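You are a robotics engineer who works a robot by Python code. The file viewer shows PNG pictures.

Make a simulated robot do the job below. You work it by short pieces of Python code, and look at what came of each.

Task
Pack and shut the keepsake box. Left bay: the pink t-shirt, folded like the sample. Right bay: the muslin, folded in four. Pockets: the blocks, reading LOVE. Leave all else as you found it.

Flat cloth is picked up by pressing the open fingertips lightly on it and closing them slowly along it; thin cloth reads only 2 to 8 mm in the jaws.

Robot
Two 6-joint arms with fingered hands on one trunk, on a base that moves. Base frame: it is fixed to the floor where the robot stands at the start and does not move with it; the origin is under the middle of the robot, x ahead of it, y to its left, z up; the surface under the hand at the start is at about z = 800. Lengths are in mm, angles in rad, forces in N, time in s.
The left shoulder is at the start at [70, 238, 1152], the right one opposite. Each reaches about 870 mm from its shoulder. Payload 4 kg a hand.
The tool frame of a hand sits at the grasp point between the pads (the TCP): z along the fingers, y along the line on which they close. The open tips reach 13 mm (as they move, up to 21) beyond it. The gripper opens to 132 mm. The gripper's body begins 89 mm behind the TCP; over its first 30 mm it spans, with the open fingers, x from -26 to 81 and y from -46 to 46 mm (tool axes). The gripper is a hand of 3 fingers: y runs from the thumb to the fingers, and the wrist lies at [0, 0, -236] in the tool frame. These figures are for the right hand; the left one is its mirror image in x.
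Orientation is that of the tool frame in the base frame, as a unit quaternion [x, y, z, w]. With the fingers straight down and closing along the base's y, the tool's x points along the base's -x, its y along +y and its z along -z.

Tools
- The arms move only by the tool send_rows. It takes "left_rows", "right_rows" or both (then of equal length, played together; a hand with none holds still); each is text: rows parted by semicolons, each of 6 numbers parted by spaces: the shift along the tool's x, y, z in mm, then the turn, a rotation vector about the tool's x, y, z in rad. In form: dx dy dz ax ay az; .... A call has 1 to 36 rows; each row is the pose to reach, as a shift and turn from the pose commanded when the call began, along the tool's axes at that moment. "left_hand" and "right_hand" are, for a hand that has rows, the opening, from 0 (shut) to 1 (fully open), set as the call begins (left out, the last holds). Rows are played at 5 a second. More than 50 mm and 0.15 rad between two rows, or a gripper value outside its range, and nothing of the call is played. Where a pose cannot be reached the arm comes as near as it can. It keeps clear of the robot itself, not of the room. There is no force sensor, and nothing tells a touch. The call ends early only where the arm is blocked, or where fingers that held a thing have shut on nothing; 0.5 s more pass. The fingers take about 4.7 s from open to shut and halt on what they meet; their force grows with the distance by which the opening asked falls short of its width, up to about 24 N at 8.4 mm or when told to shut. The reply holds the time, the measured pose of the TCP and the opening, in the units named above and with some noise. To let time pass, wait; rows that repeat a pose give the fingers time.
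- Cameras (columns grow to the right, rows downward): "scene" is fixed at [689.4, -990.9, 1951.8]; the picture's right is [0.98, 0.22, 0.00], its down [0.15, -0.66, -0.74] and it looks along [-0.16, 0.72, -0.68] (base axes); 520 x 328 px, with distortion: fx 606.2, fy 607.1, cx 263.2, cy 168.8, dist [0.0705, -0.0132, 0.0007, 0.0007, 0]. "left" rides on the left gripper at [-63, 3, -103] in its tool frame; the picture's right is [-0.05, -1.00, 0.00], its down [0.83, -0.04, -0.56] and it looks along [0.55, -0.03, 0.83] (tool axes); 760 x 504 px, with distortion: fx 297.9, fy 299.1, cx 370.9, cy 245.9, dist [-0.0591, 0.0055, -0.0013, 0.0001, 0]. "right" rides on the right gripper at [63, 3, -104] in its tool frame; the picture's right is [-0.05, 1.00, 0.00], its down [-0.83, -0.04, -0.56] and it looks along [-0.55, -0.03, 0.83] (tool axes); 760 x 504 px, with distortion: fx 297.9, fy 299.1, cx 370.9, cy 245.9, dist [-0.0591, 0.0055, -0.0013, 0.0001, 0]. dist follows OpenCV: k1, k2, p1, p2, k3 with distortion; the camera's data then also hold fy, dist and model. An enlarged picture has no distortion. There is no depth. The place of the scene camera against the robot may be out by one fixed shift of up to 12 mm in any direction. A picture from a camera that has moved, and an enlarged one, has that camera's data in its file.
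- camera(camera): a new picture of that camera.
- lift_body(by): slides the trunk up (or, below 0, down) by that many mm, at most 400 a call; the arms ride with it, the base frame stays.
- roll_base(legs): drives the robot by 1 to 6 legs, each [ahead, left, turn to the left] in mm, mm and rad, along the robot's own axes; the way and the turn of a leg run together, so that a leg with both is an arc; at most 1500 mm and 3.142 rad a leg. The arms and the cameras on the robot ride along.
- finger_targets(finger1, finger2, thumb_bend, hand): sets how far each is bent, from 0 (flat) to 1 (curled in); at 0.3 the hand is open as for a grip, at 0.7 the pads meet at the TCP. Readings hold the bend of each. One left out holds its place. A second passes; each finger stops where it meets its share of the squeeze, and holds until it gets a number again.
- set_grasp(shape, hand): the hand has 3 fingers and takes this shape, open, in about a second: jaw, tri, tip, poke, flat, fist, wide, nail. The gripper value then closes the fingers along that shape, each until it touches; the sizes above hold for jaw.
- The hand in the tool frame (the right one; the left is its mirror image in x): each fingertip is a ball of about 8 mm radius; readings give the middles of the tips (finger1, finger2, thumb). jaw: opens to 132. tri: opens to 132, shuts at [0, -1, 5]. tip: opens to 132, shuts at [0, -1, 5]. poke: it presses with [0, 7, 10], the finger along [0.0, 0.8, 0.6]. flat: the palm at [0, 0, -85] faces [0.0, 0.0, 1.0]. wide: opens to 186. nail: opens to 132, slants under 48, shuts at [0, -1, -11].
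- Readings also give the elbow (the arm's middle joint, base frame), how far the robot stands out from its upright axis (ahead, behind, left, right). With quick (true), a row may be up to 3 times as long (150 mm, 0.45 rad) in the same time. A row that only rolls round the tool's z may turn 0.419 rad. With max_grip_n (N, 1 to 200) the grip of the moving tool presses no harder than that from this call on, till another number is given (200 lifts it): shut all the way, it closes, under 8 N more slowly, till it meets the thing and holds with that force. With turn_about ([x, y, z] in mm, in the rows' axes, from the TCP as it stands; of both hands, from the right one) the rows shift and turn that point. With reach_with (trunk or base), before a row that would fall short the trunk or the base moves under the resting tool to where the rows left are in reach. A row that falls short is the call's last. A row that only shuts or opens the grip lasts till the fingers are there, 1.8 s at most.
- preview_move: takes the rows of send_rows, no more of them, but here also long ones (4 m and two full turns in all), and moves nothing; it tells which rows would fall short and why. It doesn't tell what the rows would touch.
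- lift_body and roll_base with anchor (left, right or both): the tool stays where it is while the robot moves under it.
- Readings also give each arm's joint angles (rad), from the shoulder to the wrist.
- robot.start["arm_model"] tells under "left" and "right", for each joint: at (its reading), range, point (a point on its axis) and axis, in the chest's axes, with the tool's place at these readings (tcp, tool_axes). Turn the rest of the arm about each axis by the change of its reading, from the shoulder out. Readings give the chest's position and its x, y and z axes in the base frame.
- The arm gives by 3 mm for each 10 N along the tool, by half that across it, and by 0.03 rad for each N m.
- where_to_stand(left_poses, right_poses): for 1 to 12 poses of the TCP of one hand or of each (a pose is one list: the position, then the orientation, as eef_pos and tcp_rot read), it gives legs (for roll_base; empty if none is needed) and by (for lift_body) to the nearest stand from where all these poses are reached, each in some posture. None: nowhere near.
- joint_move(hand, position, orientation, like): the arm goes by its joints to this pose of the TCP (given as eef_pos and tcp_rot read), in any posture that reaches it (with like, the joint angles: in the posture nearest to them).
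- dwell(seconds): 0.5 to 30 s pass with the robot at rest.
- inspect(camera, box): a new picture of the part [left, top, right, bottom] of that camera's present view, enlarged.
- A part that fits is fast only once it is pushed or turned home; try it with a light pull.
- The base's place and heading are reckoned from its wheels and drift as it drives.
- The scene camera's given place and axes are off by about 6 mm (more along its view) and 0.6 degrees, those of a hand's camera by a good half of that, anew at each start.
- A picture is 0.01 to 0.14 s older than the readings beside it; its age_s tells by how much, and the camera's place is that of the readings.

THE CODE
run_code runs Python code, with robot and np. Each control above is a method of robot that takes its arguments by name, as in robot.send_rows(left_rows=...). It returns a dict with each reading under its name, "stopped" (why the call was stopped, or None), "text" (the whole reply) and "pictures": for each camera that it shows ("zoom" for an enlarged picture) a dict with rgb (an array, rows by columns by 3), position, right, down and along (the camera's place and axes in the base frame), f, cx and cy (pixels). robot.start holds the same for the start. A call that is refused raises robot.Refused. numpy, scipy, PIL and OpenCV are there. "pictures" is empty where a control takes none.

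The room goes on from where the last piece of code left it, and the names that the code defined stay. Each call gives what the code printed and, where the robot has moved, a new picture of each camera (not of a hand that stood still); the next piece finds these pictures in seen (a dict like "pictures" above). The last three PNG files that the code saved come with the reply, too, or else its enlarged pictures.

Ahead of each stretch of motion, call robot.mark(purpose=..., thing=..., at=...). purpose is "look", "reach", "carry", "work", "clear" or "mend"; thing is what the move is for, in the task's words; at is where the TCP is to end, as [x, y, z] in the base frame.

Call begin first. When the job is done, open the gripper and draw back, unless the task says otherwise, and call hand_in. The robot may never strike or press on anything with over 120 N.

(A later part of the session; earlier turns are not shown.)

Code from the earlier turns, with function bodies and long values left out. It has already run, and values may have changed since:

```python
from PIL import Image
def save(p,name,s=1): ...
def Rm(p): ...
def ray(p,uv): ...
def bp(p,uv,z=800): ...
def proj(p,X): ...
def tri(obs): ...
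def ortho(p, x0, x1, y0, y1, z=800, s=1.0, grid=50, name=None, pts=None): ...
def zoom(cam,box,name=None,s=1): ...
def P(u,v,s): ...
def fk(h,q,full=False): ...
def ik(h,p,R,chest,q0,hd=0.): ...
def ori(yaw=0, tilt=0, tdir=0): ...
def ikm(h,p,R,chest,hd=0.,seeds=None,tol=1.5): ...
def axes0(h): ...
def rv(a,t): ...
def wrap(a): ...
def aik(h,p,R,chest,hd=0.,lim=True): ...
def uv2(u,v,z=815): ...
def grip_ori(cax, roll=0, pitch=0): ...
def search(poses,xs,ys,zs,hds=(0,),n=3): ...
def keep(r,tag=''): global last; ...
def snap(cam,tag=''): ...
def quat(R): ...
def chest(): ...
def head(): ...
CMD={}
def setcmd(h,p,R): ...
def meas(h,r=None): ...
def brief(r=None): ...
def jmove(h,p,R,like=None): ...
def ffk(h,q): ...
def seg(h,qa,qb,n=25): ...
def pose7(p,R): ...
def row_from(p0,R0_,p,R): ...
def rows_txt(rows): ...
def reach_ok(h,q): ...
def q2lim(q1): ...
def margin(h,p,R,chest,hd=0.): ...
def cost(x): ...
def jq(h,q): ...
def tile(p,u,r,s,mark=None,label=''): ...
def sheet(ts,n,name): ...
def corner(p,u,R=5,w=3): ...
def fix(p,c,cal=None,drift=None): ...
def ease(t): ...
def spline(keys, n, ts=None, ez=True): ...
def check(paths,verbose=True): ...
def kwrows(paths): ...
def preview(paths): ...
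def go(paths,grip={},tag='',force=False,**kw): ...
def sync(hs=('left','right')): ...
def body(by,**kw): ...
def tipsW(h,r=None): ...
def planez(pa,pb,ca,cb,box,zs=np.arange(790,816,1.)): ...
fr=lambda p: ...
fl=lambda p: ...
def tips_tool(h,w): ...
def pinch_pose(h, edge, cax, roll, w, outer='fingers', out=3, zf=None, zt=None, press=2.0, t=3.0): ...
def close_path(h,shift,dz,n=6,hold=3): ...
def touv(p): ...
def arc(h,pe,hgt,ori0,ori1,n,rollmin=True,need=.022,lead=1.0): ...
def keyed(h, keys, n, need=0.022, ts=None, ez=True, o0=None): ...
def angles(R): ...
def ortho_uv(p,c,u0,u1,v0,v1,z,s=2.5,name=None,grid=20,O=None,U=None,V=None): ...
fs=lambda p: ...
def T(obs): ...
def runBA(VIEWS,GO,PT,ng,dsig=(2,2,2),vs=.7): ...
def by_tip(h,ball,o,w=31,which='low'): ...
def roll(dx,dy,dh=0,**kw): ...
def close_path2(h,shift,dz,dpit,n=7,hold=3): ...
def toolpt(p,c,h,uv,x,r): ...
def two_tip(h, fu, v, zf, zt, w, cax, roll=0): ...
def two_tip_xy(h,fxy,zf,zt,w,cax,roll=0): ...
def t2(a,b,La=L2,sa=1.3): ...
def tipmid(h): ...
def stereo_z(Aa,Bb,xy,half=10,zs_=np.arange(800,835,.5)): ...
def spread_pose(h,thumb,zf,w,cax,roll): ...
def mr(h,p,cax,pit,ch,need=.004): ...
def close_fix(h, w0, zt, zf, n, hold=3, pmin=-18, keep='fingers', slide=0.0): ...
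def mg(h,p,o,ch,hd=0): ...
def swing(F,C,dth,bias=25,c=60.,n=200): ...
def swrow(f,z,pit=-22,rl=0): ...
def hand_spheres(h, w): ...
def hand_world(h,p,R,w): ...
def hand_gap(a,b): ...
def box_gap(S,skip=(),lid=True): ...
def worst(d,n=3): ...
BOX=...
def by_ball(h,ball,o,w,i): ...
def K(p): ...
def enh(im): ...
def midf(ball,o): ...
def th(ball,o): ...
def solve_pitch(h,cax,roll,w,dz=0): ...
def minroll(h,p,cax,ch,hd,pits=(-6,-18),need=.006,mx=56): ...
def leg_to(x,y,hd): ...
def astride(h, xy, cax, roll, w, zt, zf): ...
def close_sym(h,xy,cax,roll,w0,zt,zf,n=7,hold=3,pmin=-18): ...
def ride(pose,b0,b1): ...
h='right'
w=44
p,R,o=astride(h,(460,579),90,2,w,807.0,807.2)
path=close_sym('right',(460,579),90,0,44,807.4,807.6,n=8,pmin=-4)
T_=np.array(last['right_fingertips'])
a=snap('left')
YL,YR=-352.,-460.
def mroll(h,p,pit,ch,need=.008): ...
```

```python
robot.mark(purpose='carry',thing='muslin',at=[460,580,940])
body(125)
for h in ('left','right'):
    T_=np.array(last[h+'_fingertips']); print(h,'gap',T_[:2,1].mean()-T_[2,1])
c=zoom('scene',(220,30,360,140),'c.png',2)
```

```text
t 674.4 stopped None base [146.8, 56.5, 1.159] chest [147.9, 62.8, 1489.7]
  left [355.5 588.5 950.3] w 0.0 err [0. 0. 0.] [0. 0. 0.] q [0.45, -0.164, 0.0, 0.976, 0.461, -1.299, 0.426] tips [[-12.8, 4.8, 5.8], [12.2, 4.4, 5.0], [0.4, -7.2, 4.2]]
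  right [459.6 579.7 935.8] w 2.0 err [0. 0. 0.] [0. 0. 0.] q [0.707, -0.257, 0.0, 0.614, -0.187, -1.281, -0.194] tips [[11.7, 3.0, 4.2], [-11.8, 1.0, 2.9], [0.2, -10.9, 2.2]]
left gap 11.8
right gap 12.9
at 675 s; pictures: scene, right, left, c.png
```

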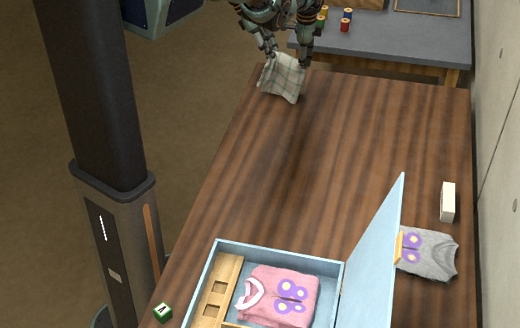

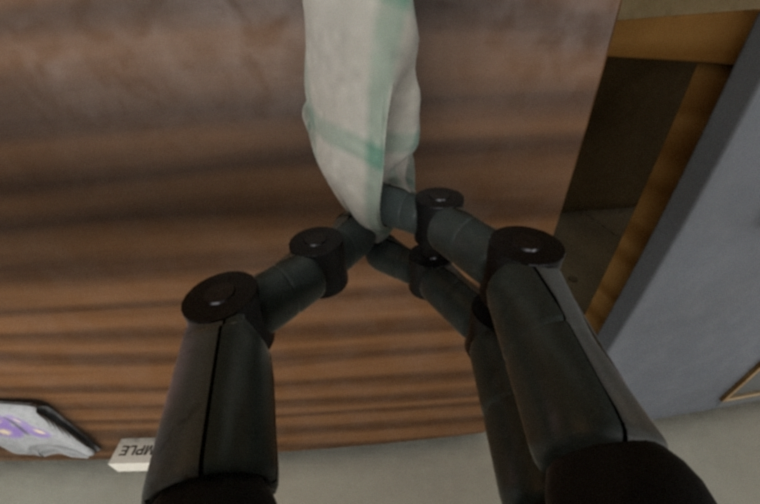

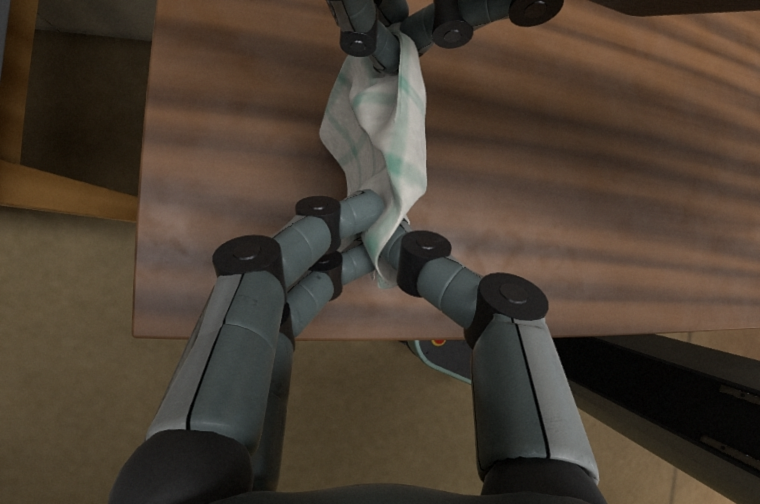

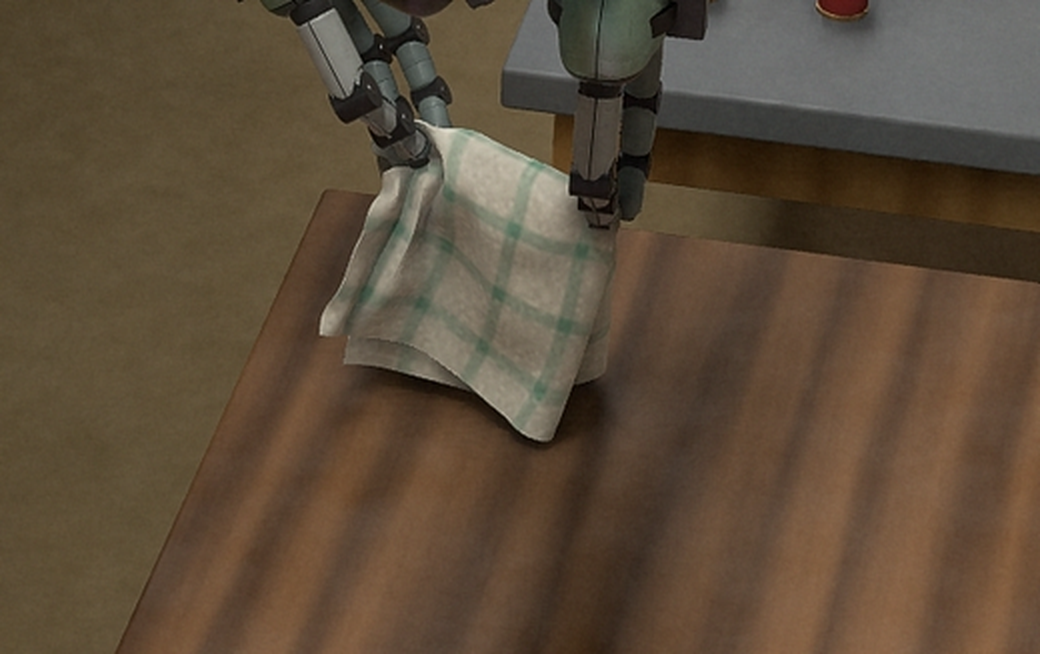

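```python
b0=np.array(last['robot x, y, heading'],float); th0=np.degrees(b0[2])
def rel(x,y,z,b=None):
    b=np.array(last['robot x, y, heading'],float) if b is None else b
    return rv((0,0,1),b[2])@np.array([x,y,0.])+[b[0],b[1],z]
pl_=keyed('left',[(rel(584,34,990),(80,-32,-3)),(rel(598,50,1028),(th0,-29,-16))],10,need=.01)
pr_=keyed('right',[(rel(602,-69,988),(80,14,-8)),(rel(598,-56,1030),(th0,26,-16))],10,need=.01)
print([round(np.linalg.norm(a_[0]-b_[0])) for a_,b_ in zip(pl_,pr_)],[hand_gap(hand_world('left',*a_,0),hand_world('right',*b_,0)) for a_,b_ in zip(pl_,pr_)])
robot.mark(purpose='carry',thing='muslin',at=pr_[-1][0].tolist())
go({'left':pl_,'right':pr_},tag='muslin carry pose')
for h in ('left','right'):
    T_=np.array(last[h+'_fingertips']); print(h,'gap',T_[:2,1].mean()-T_[2,1])
c=zoom('scene',(220,0,360,120),'c.png',2)
```

```text
[105, 105, 105, 105, 105, 106, 106, 106, 106, 106] [23.6, 23.6, 24.5, 26.8, 30.5, 35.0, 39.5, 43.6, 46.6, 48.7]
left n 10 min margin 0.014 at 5 step 11.6 0.081
right n 10 min margin 0.014 at 9 step 13.0 0.08
t 678.1 stopped None base [146.8, 56.5, 1.159] chest [147.7, 61.7, 1489.8]
  left [ 341.   622.9 1029.4] w 0.0 err [ 0.67 -1.62  1.4 ] [-1.  3. -2.] q [0.401, -0.182, 0.0, 1.318, 0.33, -1.44, -0.026] tips [[-12.1, 3.8, 6.0], [12.2, 4.4, 5.0], [0.4, -7.2, 4.2]]
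  right [ 437.2  581.6 1030.2] w 1.6 err [-0.27 -0.49  0.2 ] [ 1. -4.  3.] q [0.393, -0.183, 0.0, 1.349, 0.271, -1.456, -0.012] tips [[12.5, 2.8, 4.4], [-11.8, 1.0, 2.9], [0.2, -10.9, 2.2]]
left gap 11.3
right gap 12.8
at 679 s; pictures: scene, right, left, c.png
```

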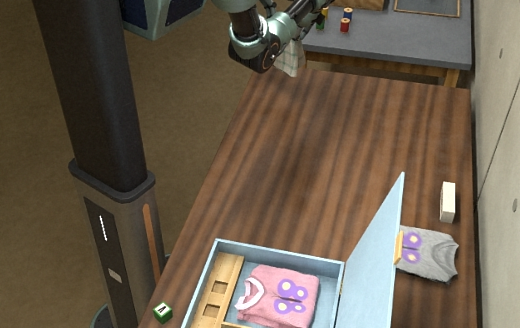

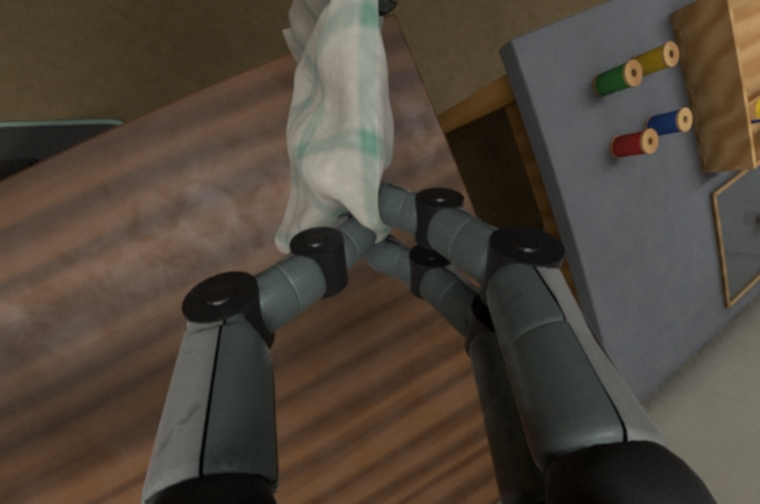

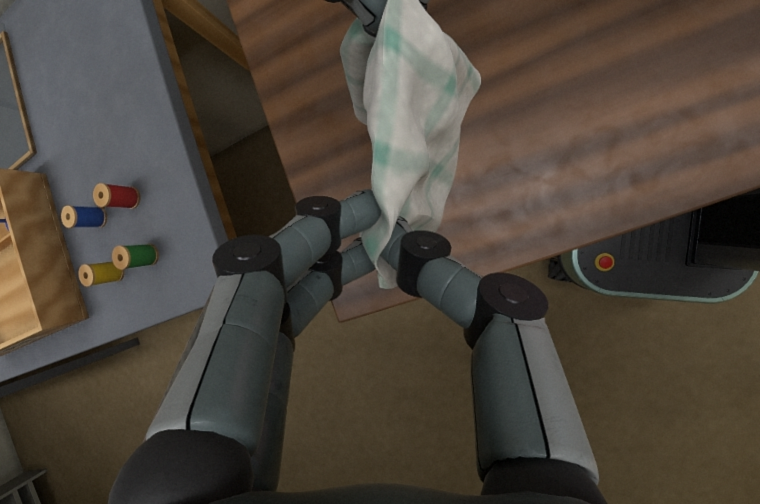

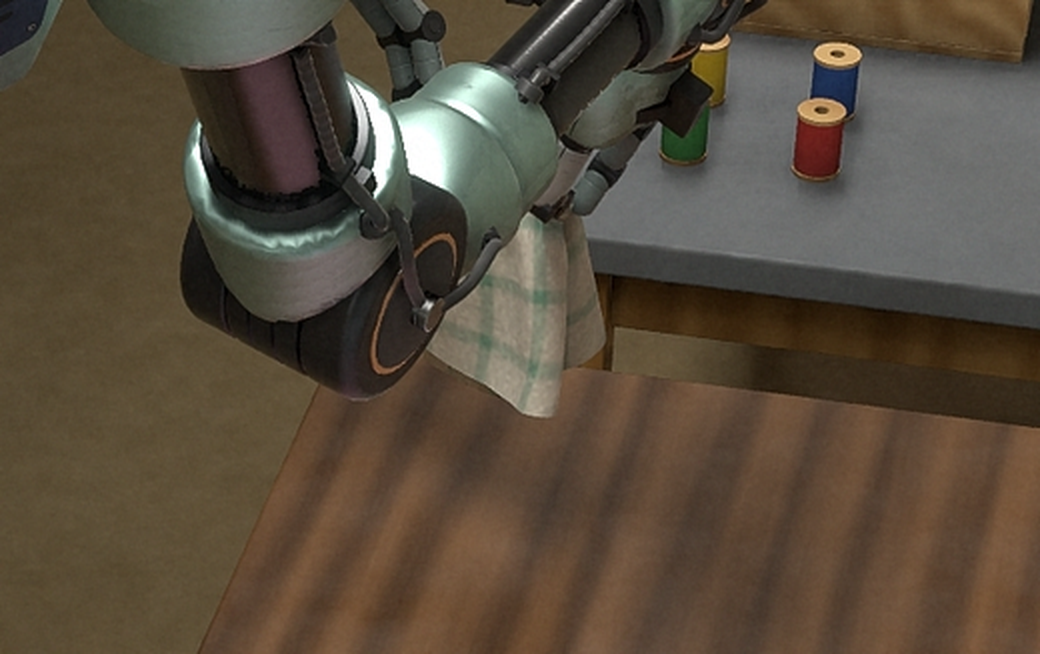

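```python
l1=leg_to(15,-80,0.); l2=(0.,-322.,0.); print(l1,l2)
robot.mark(purpose='carry',thing='muslin',at=[613,-458,1030])
r=keep(robot.roll_base(legs=[list(l1),list(l2)]),'roll'); sync(); brief()
for h in ('left','right'):
    T_=np.array(last[h+'_fingertips']); print(h,'gap',T_[:2,1].mean()-T_[2,1])
sc=snap('scene'); save(sc,'sc.png',2)
```

```text
(-195.80680950322514, -44.488672550760455, -1.159) (0.0, -322.0, 0.0)
t 684.1 stopped None base [13.7, -403.4, -0.001] chest [19.2, -405.2, 1489.8]
  left [ 610.6 -358.8 1029.3] w 0.0 err [0. 0. 0.] [0. 0. 0.] q [0.4, -0.182, 0.0, 1.319, 0.33, -1.44, -0.026] tips [[-12.1, 3.8, 6.0], [12.2, 4.4, 5.0], [0.4, -7.2, 4.2]]
  right [ 611.  -463.7 1030.4] w 1.6 err [0. 0. 0.] [0. 0. 0.] q [0.393, -0.182, 0.0, 1.351, 0.272, -1.457, -0.01] tips [[12.5, 2.8, 4.4], [-11.0, -0.2, 4.2], [-0.4, -10.0, 1.9]]
left gap 11.3
right gap 11.3
at 685 s; pictures: scene, right, left, sc.png
```

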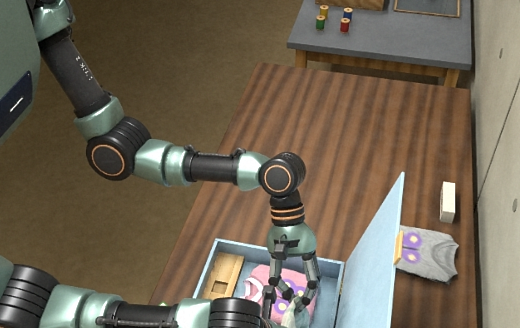

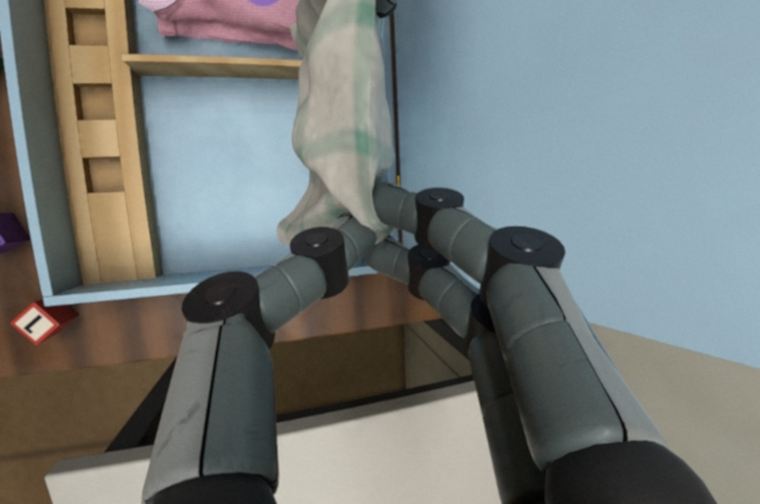

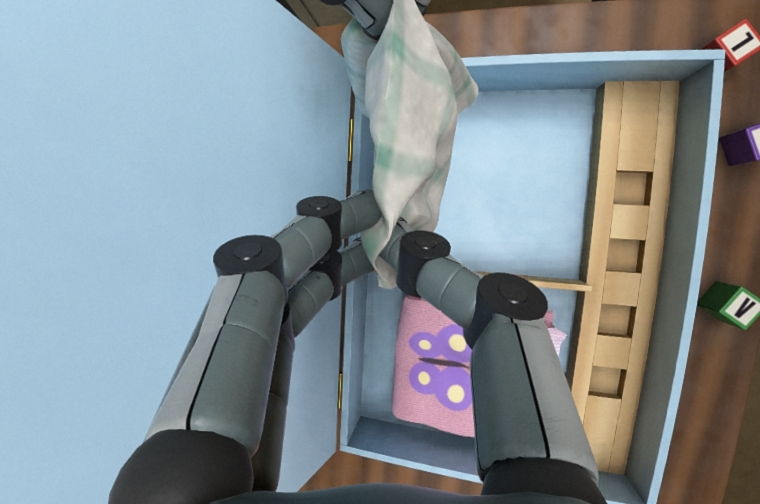

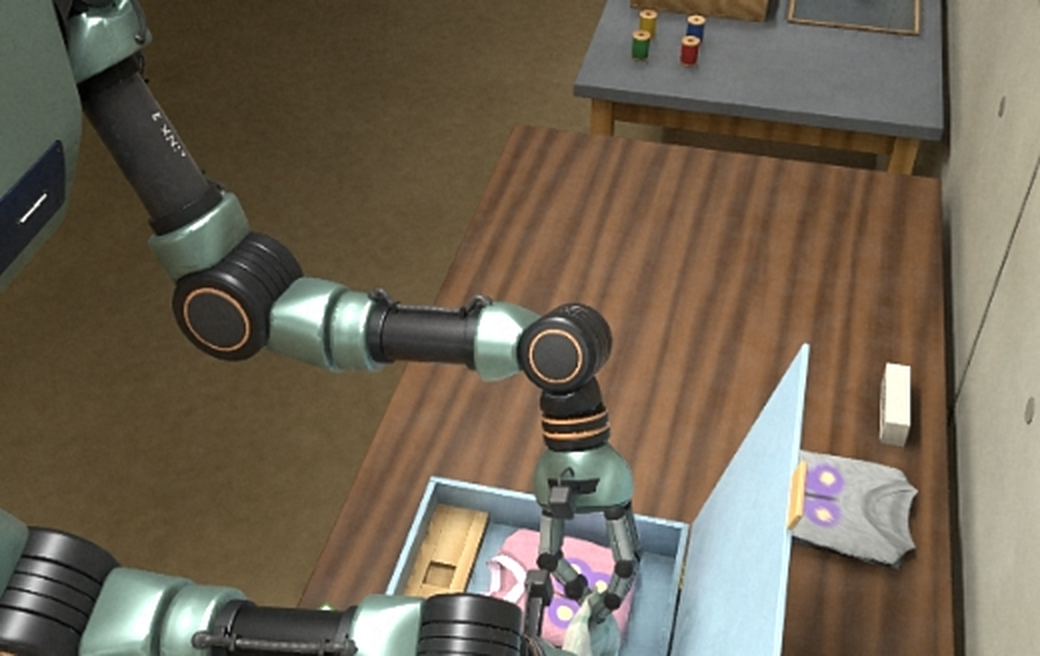

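```python
pl=fix(snap('left'),'left'); pr=fix(snap('right'),'right')
print('front right rim',tri([(pl,(724,50.5)),(pr,(43,305))]))
print('divider end',tri([(pl,(590,288)),(pr,(123,57))]))
print('near fold corner',tri([(pl,(478,92)),(pr,(280,243))]))
o1=ortho(pl,340,740,-560,-60,z=864.5,s=1.5,grid=50); o2=ortho(pr,340,740,-560,-60,z=864.5,s=1.5,grid=50)
Image.fromarray(np.hstack([o1,o2])).save('o.png')
o1=ortho(pl,270,500,-560,-150,z=822,s=1.8,grid=50); o2=ortho(pr,270,500,-560,-150,z=822,s=1.8,grid=50)
Image.fromarray(np.hstack([o1,o2])).save('o2.png')
a=zoom('left',(300,0,520,300)); b=zoom('right',(240,0,460,300))
Image.fromarray(np.hstack([a['rgb'],b['rgb']])).save('z.png')
```

```text
front right rim (array([ 359.19, -518.67,  850.47]), [1.979067911095486, 1.9790679110956615])
divider end (array([ 440.87, -309.44,  832.24]), [1.1772674823720743, 1.1772674823719942])
near fold corner (array([ 562.1 , -479.32,  871.97]), [1.076348613484581, 1.0763486134845066])
at 685 s; pictures: o.png, o2.png, z.png
```

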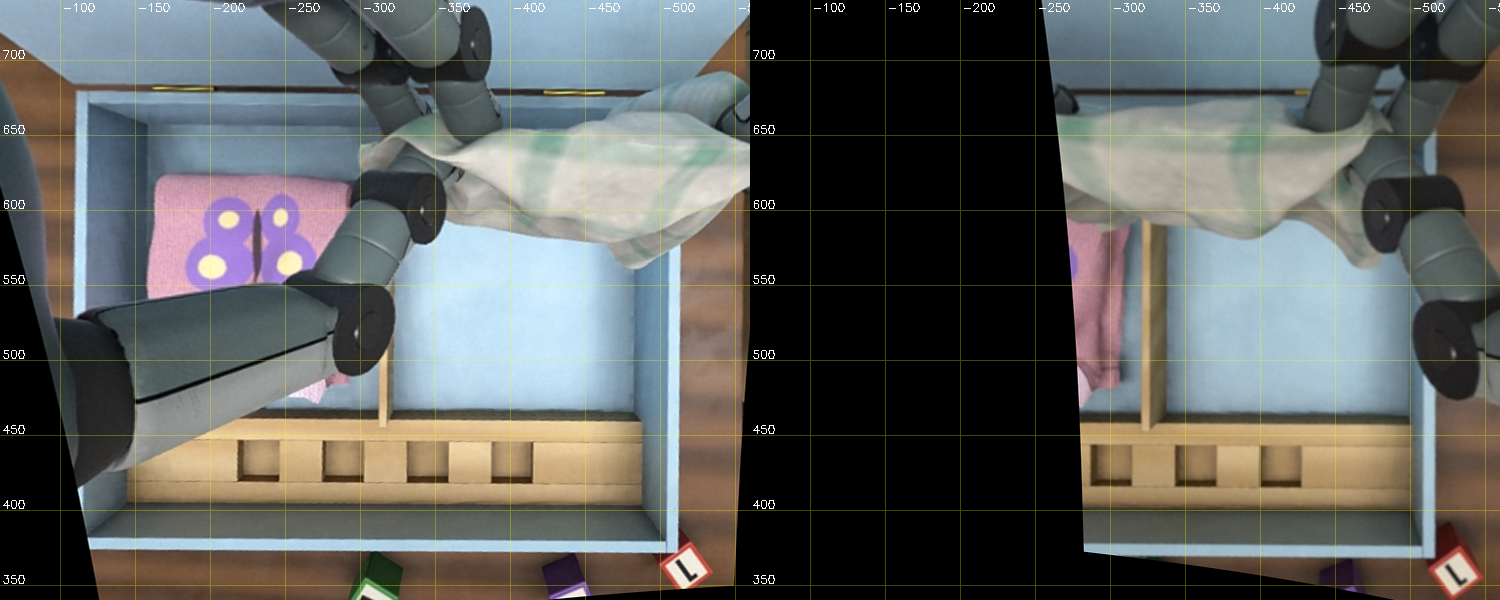

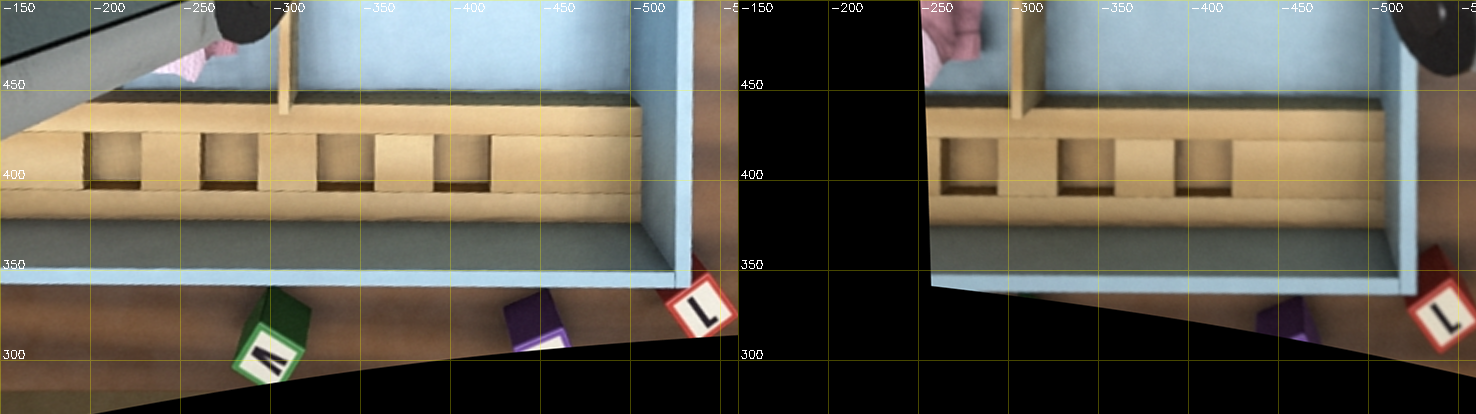

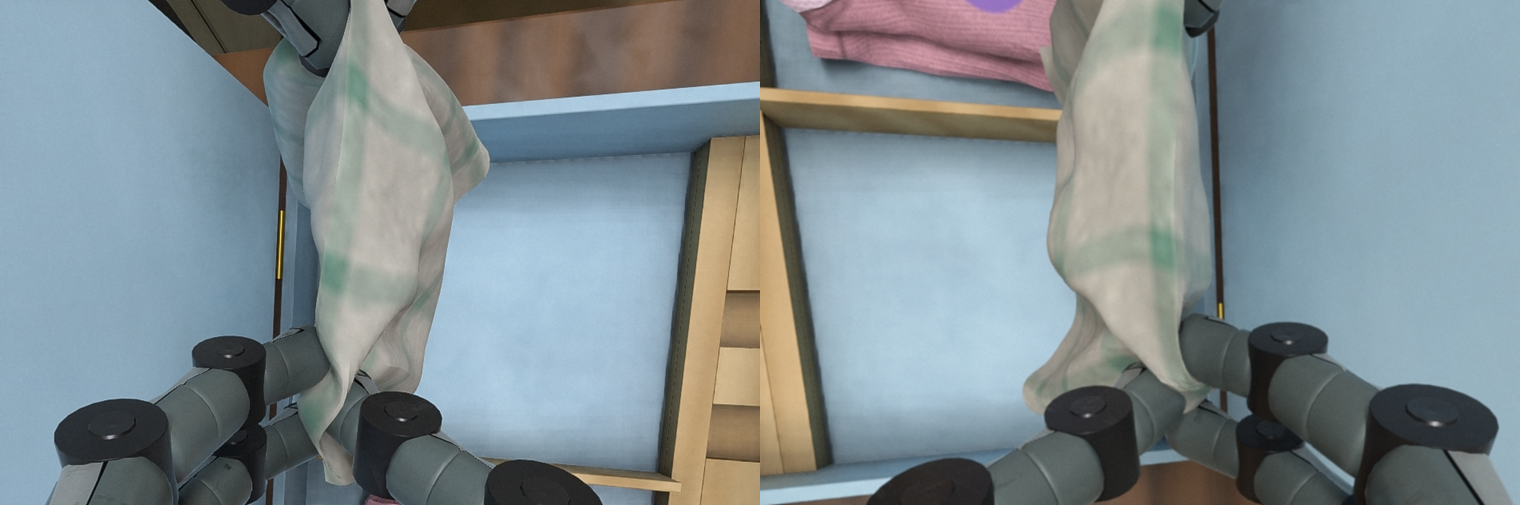

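```python
BOX0={k:v for k,v in BOX.items()}
def shift_box(dx,dy):
    for k,b in BOX0.items():
        BOX[k]=b if k=='table' else ((b[0][0]+dx,b[0][1]+dx),(b[1][0]+dy,b[1][1]+dy),b[2])
shift_box(-2,-4.5)
pl_=keyed('left',[((612,-358,995),(0,-29,-26)),((632,-358,972),(0,-29,-34)),((652,-358,958),(0,-28,-36))],9,need=.008)
pr_=keyed('right',[((612,-464,997),(0,25,-26)),((632,-464,974),(0,25,-34)),((652,-464,960),(0,24,-36))],9,need=.008)
for h,pa in (('left',pl_),('right',pr_)): print(h,box_gap(hand_world(h,*pa[-1],0)))
robot.mark(purpose='carry',thing='muslin',at=pr_[-1][0].tolist())
go({'left':pl_,'right':pr_},tag='muslin into bay')
a=zoom('left',(280,0,600,320)); b=zoom('right',(160,0,480,320))
Image.fromarray(np.hstack([a['rgb'],b['rgb']])).save('z.png')
```

```text
left extra roll [0. 1. 2. 2. 2. 1. 1. 0. 0.]
right extra roll [1. 2. 3. 4. 4. 3. 2. 2. 1.]
left {'left': 209.1, 'right': 160.4, 'front': 225.3, 'back': 80.0, 'div': 108.2, 'rail': 198.3, 'floor': 134.0, 'table': 139.7, 'lid': 22.0}
right {'left': 342.4, 'right': 89.5, 'front': 226.0, 'back': 81.8, 'div': 175.4, 'rail': 199.8, 'floor': 135.9, 'table': 141.6, 'lid': 22.8}
left n 9 min margin 0.012 at 4 step 13.3 0.065
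right n 9 min margin 0.014 at 2 step 13.3 0.065
t 687.0 stopped None base [13.7, -403.3, -0.001] chest [19.1, -403.1, 1489.8]
  left [ 651.6 -357.3  958.3] w 0.0 err [-0.4  0.7  0.3] [-5. -2.  2.] q [0.339, -0.162, 0.0, 1.086, 0.45, -0.862, -0.351] tips [[-12.1, 3.8, 6.0], [12.2, 4.4, 5.0], [0.4, -7.2, 4.2]]
  right [ 652.4 -461.6  959.7] w 1.6 err [ 0.4  2.4 -0.3] [-1. -2. -0.] q [0.325, -0.166, 0.0, 1.126, 0.365, -0.871, -0.295] tips [[12.5, 2.8, 4.4], [-11.0, -0.2, 4.2], [-0.4, -10.0, 1.9]]
at 687 s; pictures: scene, right, left, z.png
```

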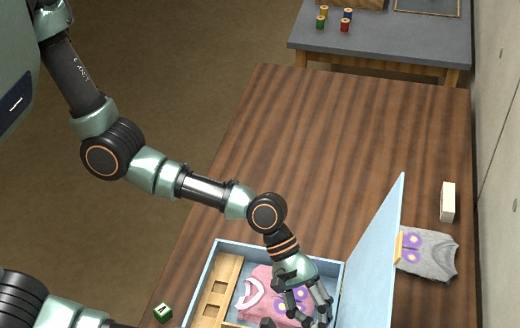

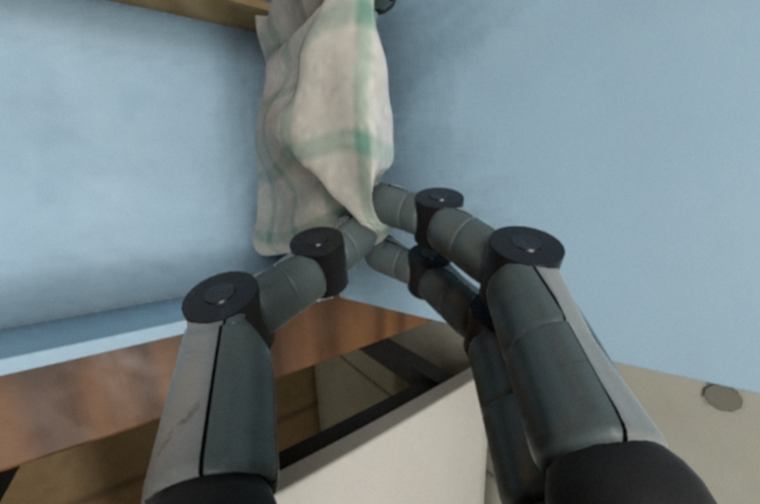

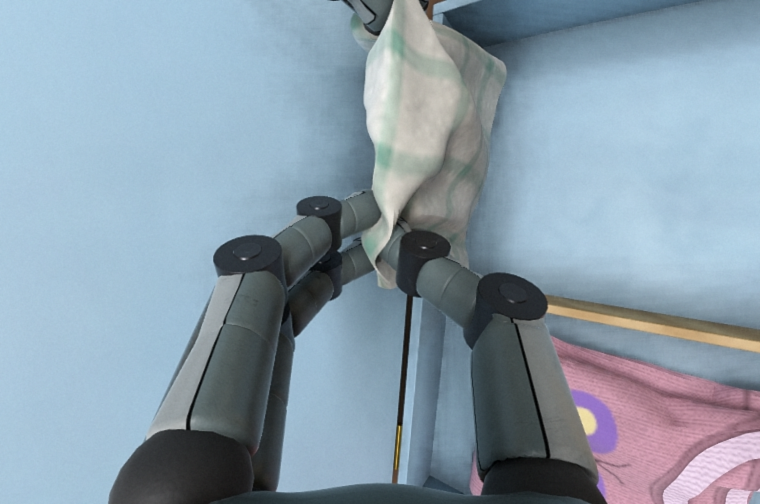

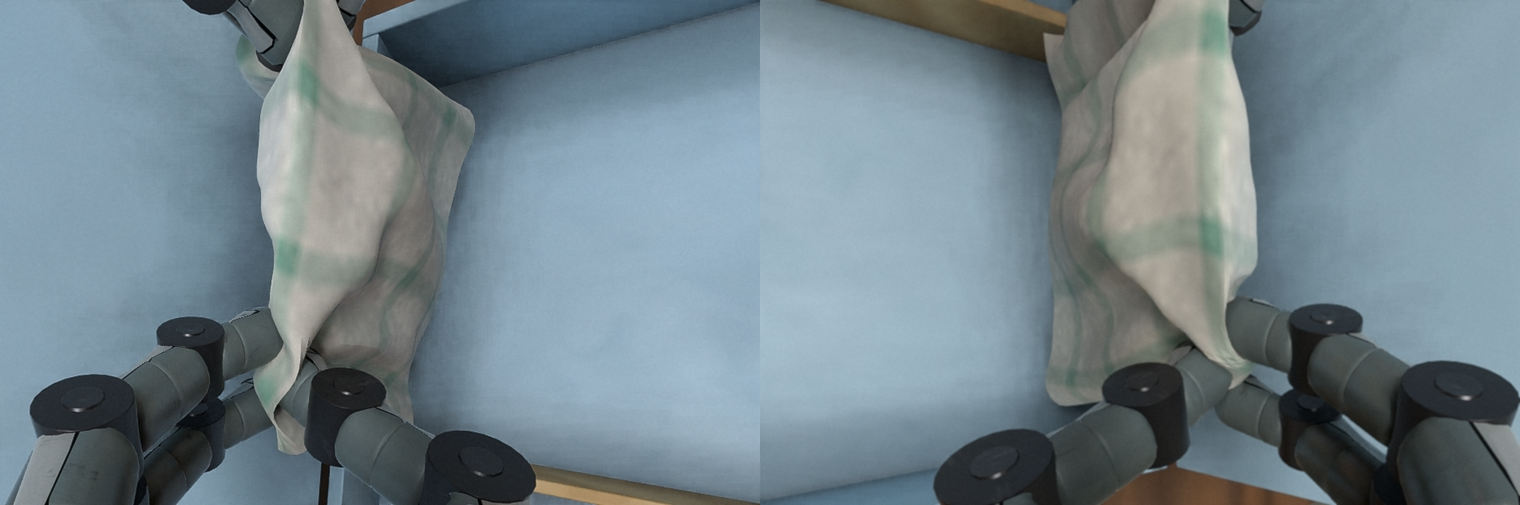

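```python
af=fix(a,'left'); bf=fix(b,'right')
print('near fold corner',tri([(af,(472,118)),(bf,(292,397))]))
for z in (810,820,830): print(z,bp(af,(472,118),z),bp(bf,(292,397),z),'open corner',bp(bf,(284,34),z))
print('far corner',[bp(af,(238,45),z) for z in (870,885,900,915)])
c=zoom('scene',(250,270,370,328),'c.png',2)
```

```text
near fold corner (array([ 634.91, -481.85,  820.89]), [0.2535663698998504, 0.25356636989981807])
810 [ 636.99 -487.02  810.  ] [ 637.68 -483.5   810.  ] open corner [ 653.13 -304.44  810.  ]
820 [ 634.84 -482.23  820.  ] [ 635.37 -482.    820.  ] open corner [ 650.19 -310.22  820.  ]
830 [ 632.69 -477.44  830.  ] [ 633.07 -480.5   830.  ] open corner [ 647.26 -316.01  830.  ]
far corner [array([ 743.02, -522.52,  870.  ]), array([ 730.44, -510.28,  885.  ]), array([ 717.86, -498.04,  900.  ]), array([ 705.28, -485.8 ,  915.  ])]
at 687 s; pictures: c.png
```

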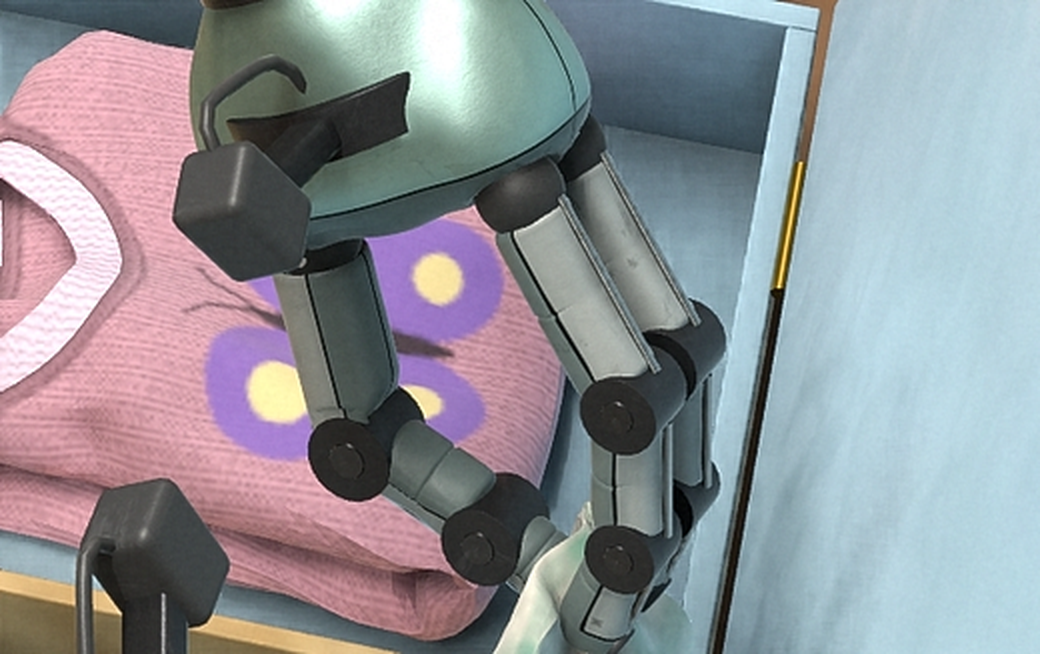

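```python
pl_=keyed('left',[((636,-356.5,942),(0,-29,-36)),((605,-356,922),(0,-30,-36)),((545,-356,868),(0,-31,-36)),((510,-356,838),(0,-30,-38))],14,need=.008)
pr_=keyed('right',[((636,-463.5,944),(0,24,-36)),((605,-464,924),(0,25,-36)),((545,-464,870),(0,26,-36)),((510,-464,840),(0,25,-38))],14,need=.008)
for h,pa in (('left',pl_),('right',pr_)):
    print(h,angles(pa[-1][1]),box_gap(hand_world(h,*pa[-1],0)),box_gap(hand_world(h,*pa[-1],20)))
    print(min(min(box_gap(hand_world(h,*q,0)).values()) for q in pa))
print(preview({'left':pl_,'right':pr_}))
```

```text
right extra roll [1. 1. 2. 2. 2. 2. 2. 2. 1. 1. 1. 2. 2. 2.]
left [  0. -30. -38.] {'left': 119.5, 'right': 130.2, 'front': 37.4, 'back': 137.5, 'div': 5.0, 'rail': 13.0, 'floor': 13.9, 'table': 19.6, 'lid': 139.0} {'left': 119.5, 'right': 130.2, 'front': 37.4, 'back': 130.2, 'div': 3.3, 'rail': 8.0, 'floor': 7.7, 'table': 13.4, 'lid': 131.5}
5.0
right [  0.  27. -38.] {'left': 327.6, 'right': -0.6, 'front': 38.6, 'back': 138.1, 'div': 128.1, 'rail': 15.5, 'floor': 15.8, 'table': 21.5, 'lid': 139.5} {'left': 327.6, 'right': -1.4, 'front': 38.6, 'back': 130.9, 'div': 128.5, 'rail': 10.7, 'floor': 9.6, 'table': 15.3, 'lid': 132.1}
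-0.6
True
at 687 s; pictures: scene
```

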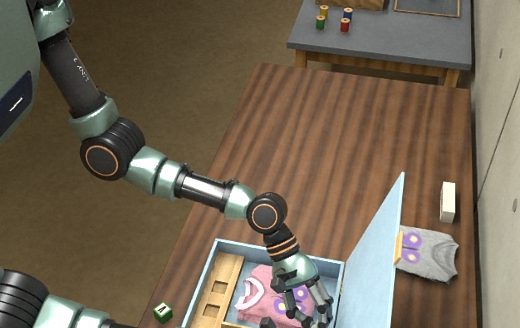

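```python
ch=chest()
for z,pit in ((838,-25),(845,-25),(845,-32),(852,-30),(858,-30)):
    rl=mroll('left',(508,-355,z),pit,ch); rr=mroll('right',(508,-462,z+2),pit,ch)
    gl=box_gap(hand_world('left',np.array([508,-355,z]),grip_ori(0,-rl,pit),16)); gr=box_gap(hand_world('right',np.array([508,-462,z+2]),grip_ori(0,rr,pit),16))
    print(z,pit,rl,rr,gl['div'],gl['rail'],gr['right'],gr['rail'])
```

```text
838 -25 29 27 10.6 21.6 7.6 23.8
845 -25 30 27 14.8 27.6 10.2 29.8
845 -32 30 27 9.7 21.4 7.1 23.9
852 -30 30 28 16.2 29.9 10.1 32.0
858 -30 31 28 20.5 35.1 13.0 37.4
at 687 s; pictures: none, as the robot has not moved
```

```python
pl_=keyed('left',[((636,-356,942),(0,-29,-36)),((605,-355.5,922),(0,-30,-34)),((545,-355,868),(0,-30,-29)),((510,-355,842),(0,-29,-26))],14,need=.008)
pr_=keyed('right',[((636,-463,944),(0,24,-36)),((605,-463,924),(0,25,-34)),((545,-462.5,870),(0,26,-29)),((510,-462,844),(0,26,-26))],14,need=.008)
for h,pa in (('left',pl_),('right',pr_)): print(min(min(box_gap(hand_world(h,*q,0)).values()) for q in pa))
robot.mark(purpose='carry',thing='muslin',at=pr_[-1][0].tolist())
go({'left':pl_,'right':pr_},tag='lay muslin')
pl=fix(snap('left'),'left'); pr=fix(snap('right'),'right')
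o1=ortho(pl,430,700,-530,-290,z=812,s=2.6,grid=50); o2=ortho(pr,430,700,-530,-290,z=812,s=2.6,grid=50)
Image.fromarray(np.hstack([o1,o2])).save('o.png')
```

```text
right extra roll [1. 1. 2. 2. 2. 2. 2. 2. 2. 1. 1. 1. 1. 1.]
14.1
9.3
left n 14 min margin 0.009 at 13 step 17.7 0.02
right n 14 min margin 0.009 at 3 step 17.6 0.021
t 690.4 stopped None base [13.7, -403.3, -0.001] chest [17.5, -403.2, 1489.8]
  left [ 509.9 -354.8  842.4] w 0.0 err [-0.1  0.2  0.4] [-2. -5.  2.] q [0.07, -0.152, 0.0, 1.103, 0.515, -0.808, -0.433] tips [[-12.1, 3.8, 6.0], [12.2, 4.4, 5.0], [0.4, -7.2, 4.2]]
  right [ 509.6 -459.6  844. ] w 1.6 err [-0.4  2.4  0. ] [ 2. -2. -0.] q [0.058, -0.155, 0.0, 1.138, 0.459, -0.819, -0.387] tips [[12.5, 2.8, 4.4], [-11.0, -0.2, 4.2], [-0.4, -10.0, 1.9]]
at 690 s; pictures: scene, right, left, o.png
```

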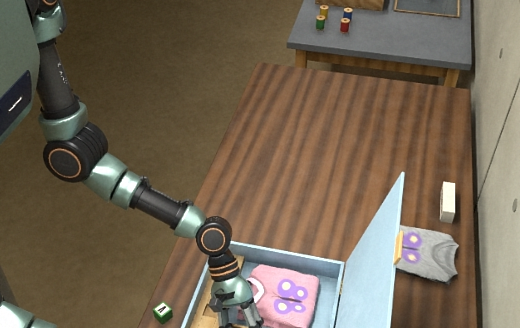

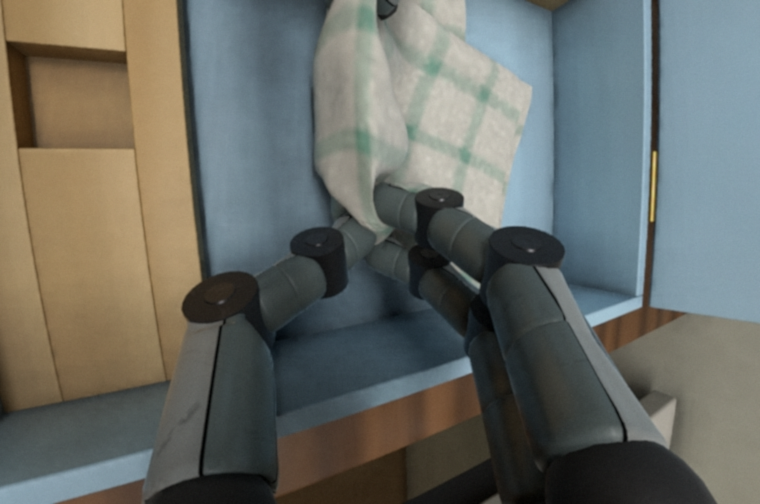

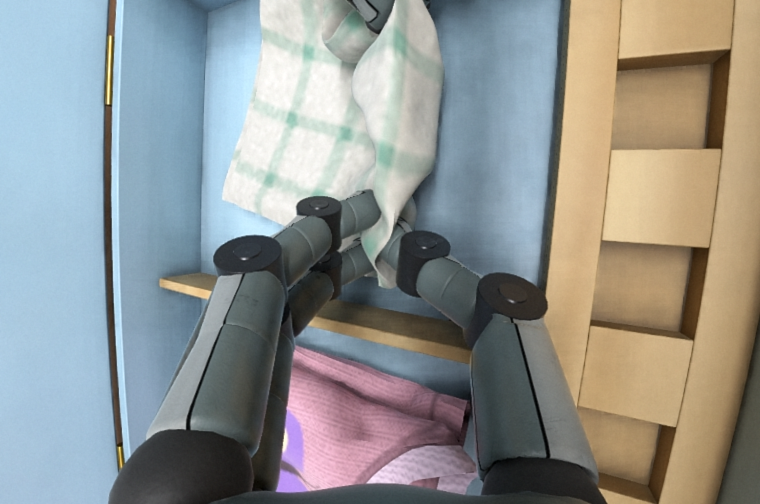

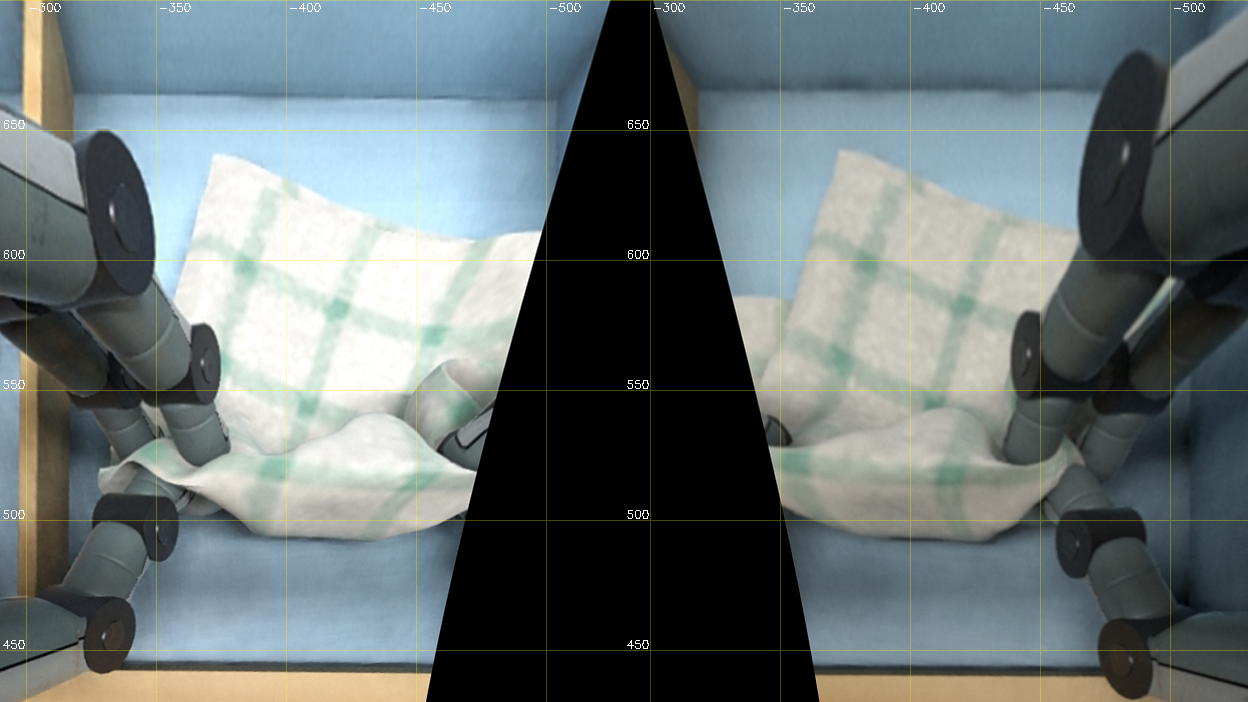

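```python
a=zoom('left',(190,0,470,300)); b=zoom('right',(290,0,570,320))
Image.fromarray(np.hstack([a['rgb'],b['rgb']])).save('z.png')
b2=zoom('right',(380,180,560,330),'b2.png')
```

```text
at 690 s; pictures: z.png, b2.png
```

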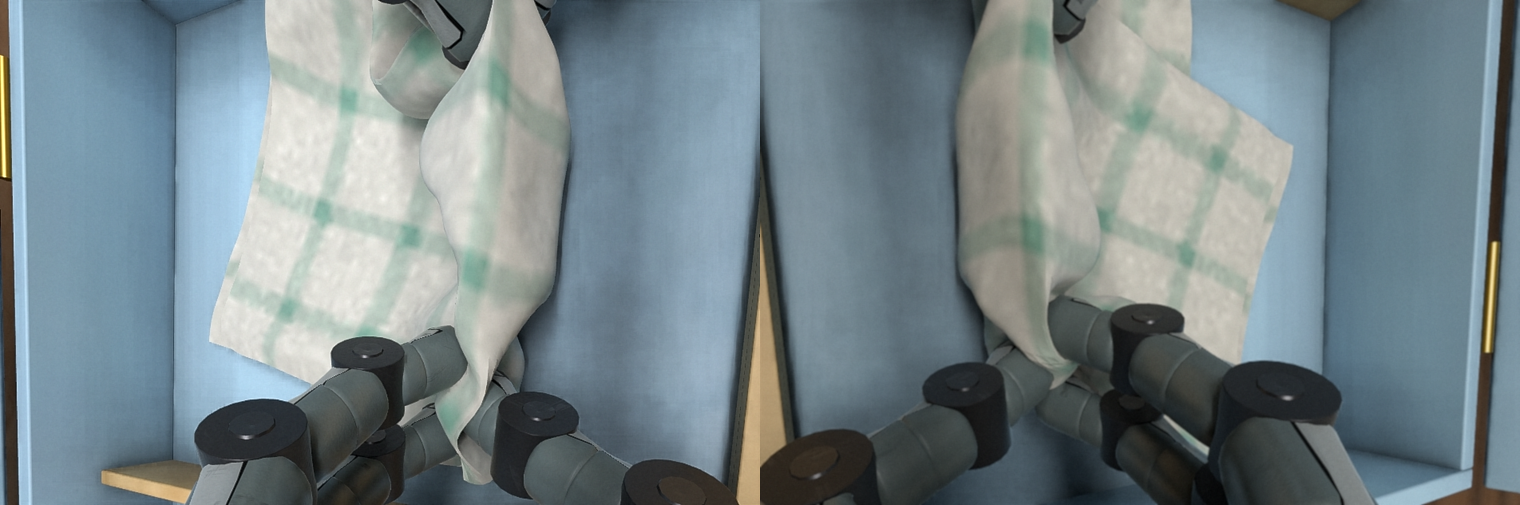

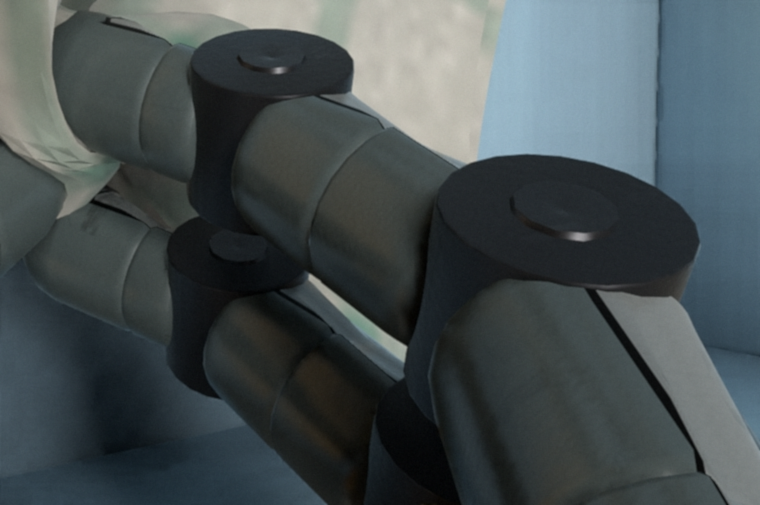

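```python
pl_=keyed('left',[((545,-355,888),(0,-30,-22)),((595,-355,952),(0,-29,-18))],9,need=.008)
pr_=keyed('right',[((545,-463,890),(0,26,-22)),((595,-464,956),(0,25,-18))],9,need=.008)
robot.mark(purpose='mend',thing='muslin',at=pr_[-1][0].tolist())
go({'left':pl_,'right':pr_},tag='raise muslin again')
a=zoom('left',(260,0,580,320)); b=zoom('right',(200,0,520,320))
Image.fromarray(np.hstack([a['rgb'],b['rgb']])).save('z.png')
```

```text
right extra roll [0. 1. 1. 2. 2. 2. 2. 1. 0.]
left n 9 min margin 0.011 at 0 step 20.7 0.021
right n 9 min margin 0.011 at 8 step 20.9 0.021
right hand would fall short: row 9 (row 9: the arm would meet the robot's body; short by 6.0 mm and 0.017 rad; no clear posture reaches the last pose from here; it does with the base 71.0 mm ahead and 71.0 to the left; it does with the tool turned by [0.244, 0.0, 0.087] rad about the base axes; with reach_with the robot looks for a place from which the rows are in reach)
left fingertips at the last pose, as now bent (base frame): [[598.0, -367.0, 954.0], [601.0, -345.0, 943.0], [589.0, -355.0, 946.0]]
right fingertips at the last pose, as now bent (base frame): [[597.0, -450.0, 958.0], [597.0, -472.0, 948.0], [585.0, -462.0, 952.0]]
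Traceback (most recent call last):
  File "code264", line 4, in <module>
    go({'left':pl_,'right':pr_},tag='raise muslin again')
    ~~^^^^^^^^^^^^^^^^^^^^^^^^^^^^^^^^^^^^^^^^^^^^^^^^^^^
  File "code30", line 34, in go
    if not preview(paths) and not force: raise RuntimeError('falls short')
                                         ^^^^^^^^^^^^^^^^^^^^^^^^^^^^^^^^^
RuntimeError: falls short
at 690 s; pictures: scene
```

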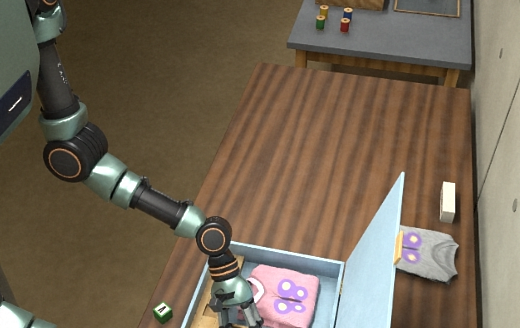

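```python
pl_=keyed('left',[((545,-355,888),(0,-30,-22)),((595,-355,952),(0,-30,-18))],9,need=.012)
pr_=keyed('right',[((545,-463,890),(0,27,-22)),((595,-464,956),(0,27,-18))],9,need=.016)
go({'left':pl_,'right':pr_},tag='raise muslin again')
a=zoom('left',(260,0,580,320)); b=zoom('right',(200,0,520,320))
Image.fromarray(np.hstack([a['rgb'],b['rgb']])).save('z.png')
```

```text
left extra roll [1. 1. 1. 0. 0. 0. 0. 0. 0.]
right extra roll [1. 1. 1. 1. 1. 1. 1. 0. 0.]
left n 9 min margin 0.014 at 4 step 20.7 0.024
right n 9 min margin 0.017 at 3 step 20.9 0.021
t 692.6 stopped None base [13.7, -403.3, -0.001] chest [19.2, -403.3, 1489.7]
  left [ 594.3 -355.5  951.6] w 0.0 err [-0.7 -0.5 -0.4] [-1. -3. -5.] q [0.33, -0.15, 0.0, 1.164, 0.405, -1.204, -0.155] tips [[-12.1, 3.8, 6.0], [12.2, 4.4, 5.0], [0.4, -7.2, 4.2]]
  right [ 594.8 -460.8  954.7] w 1.6 err [-0.2  3.2 -1.3] [1. 3. 1.] q [0.323, -0.157, 0.0, 1.201, 0.337, -1.229, -0.117] tips [[12.5, 2.8, 4.4], [-11.0, -0.2, 4.2], [-0.4, -10.0, 1.9]]
at 693 s; pictures: scene, right, left, z.png
```

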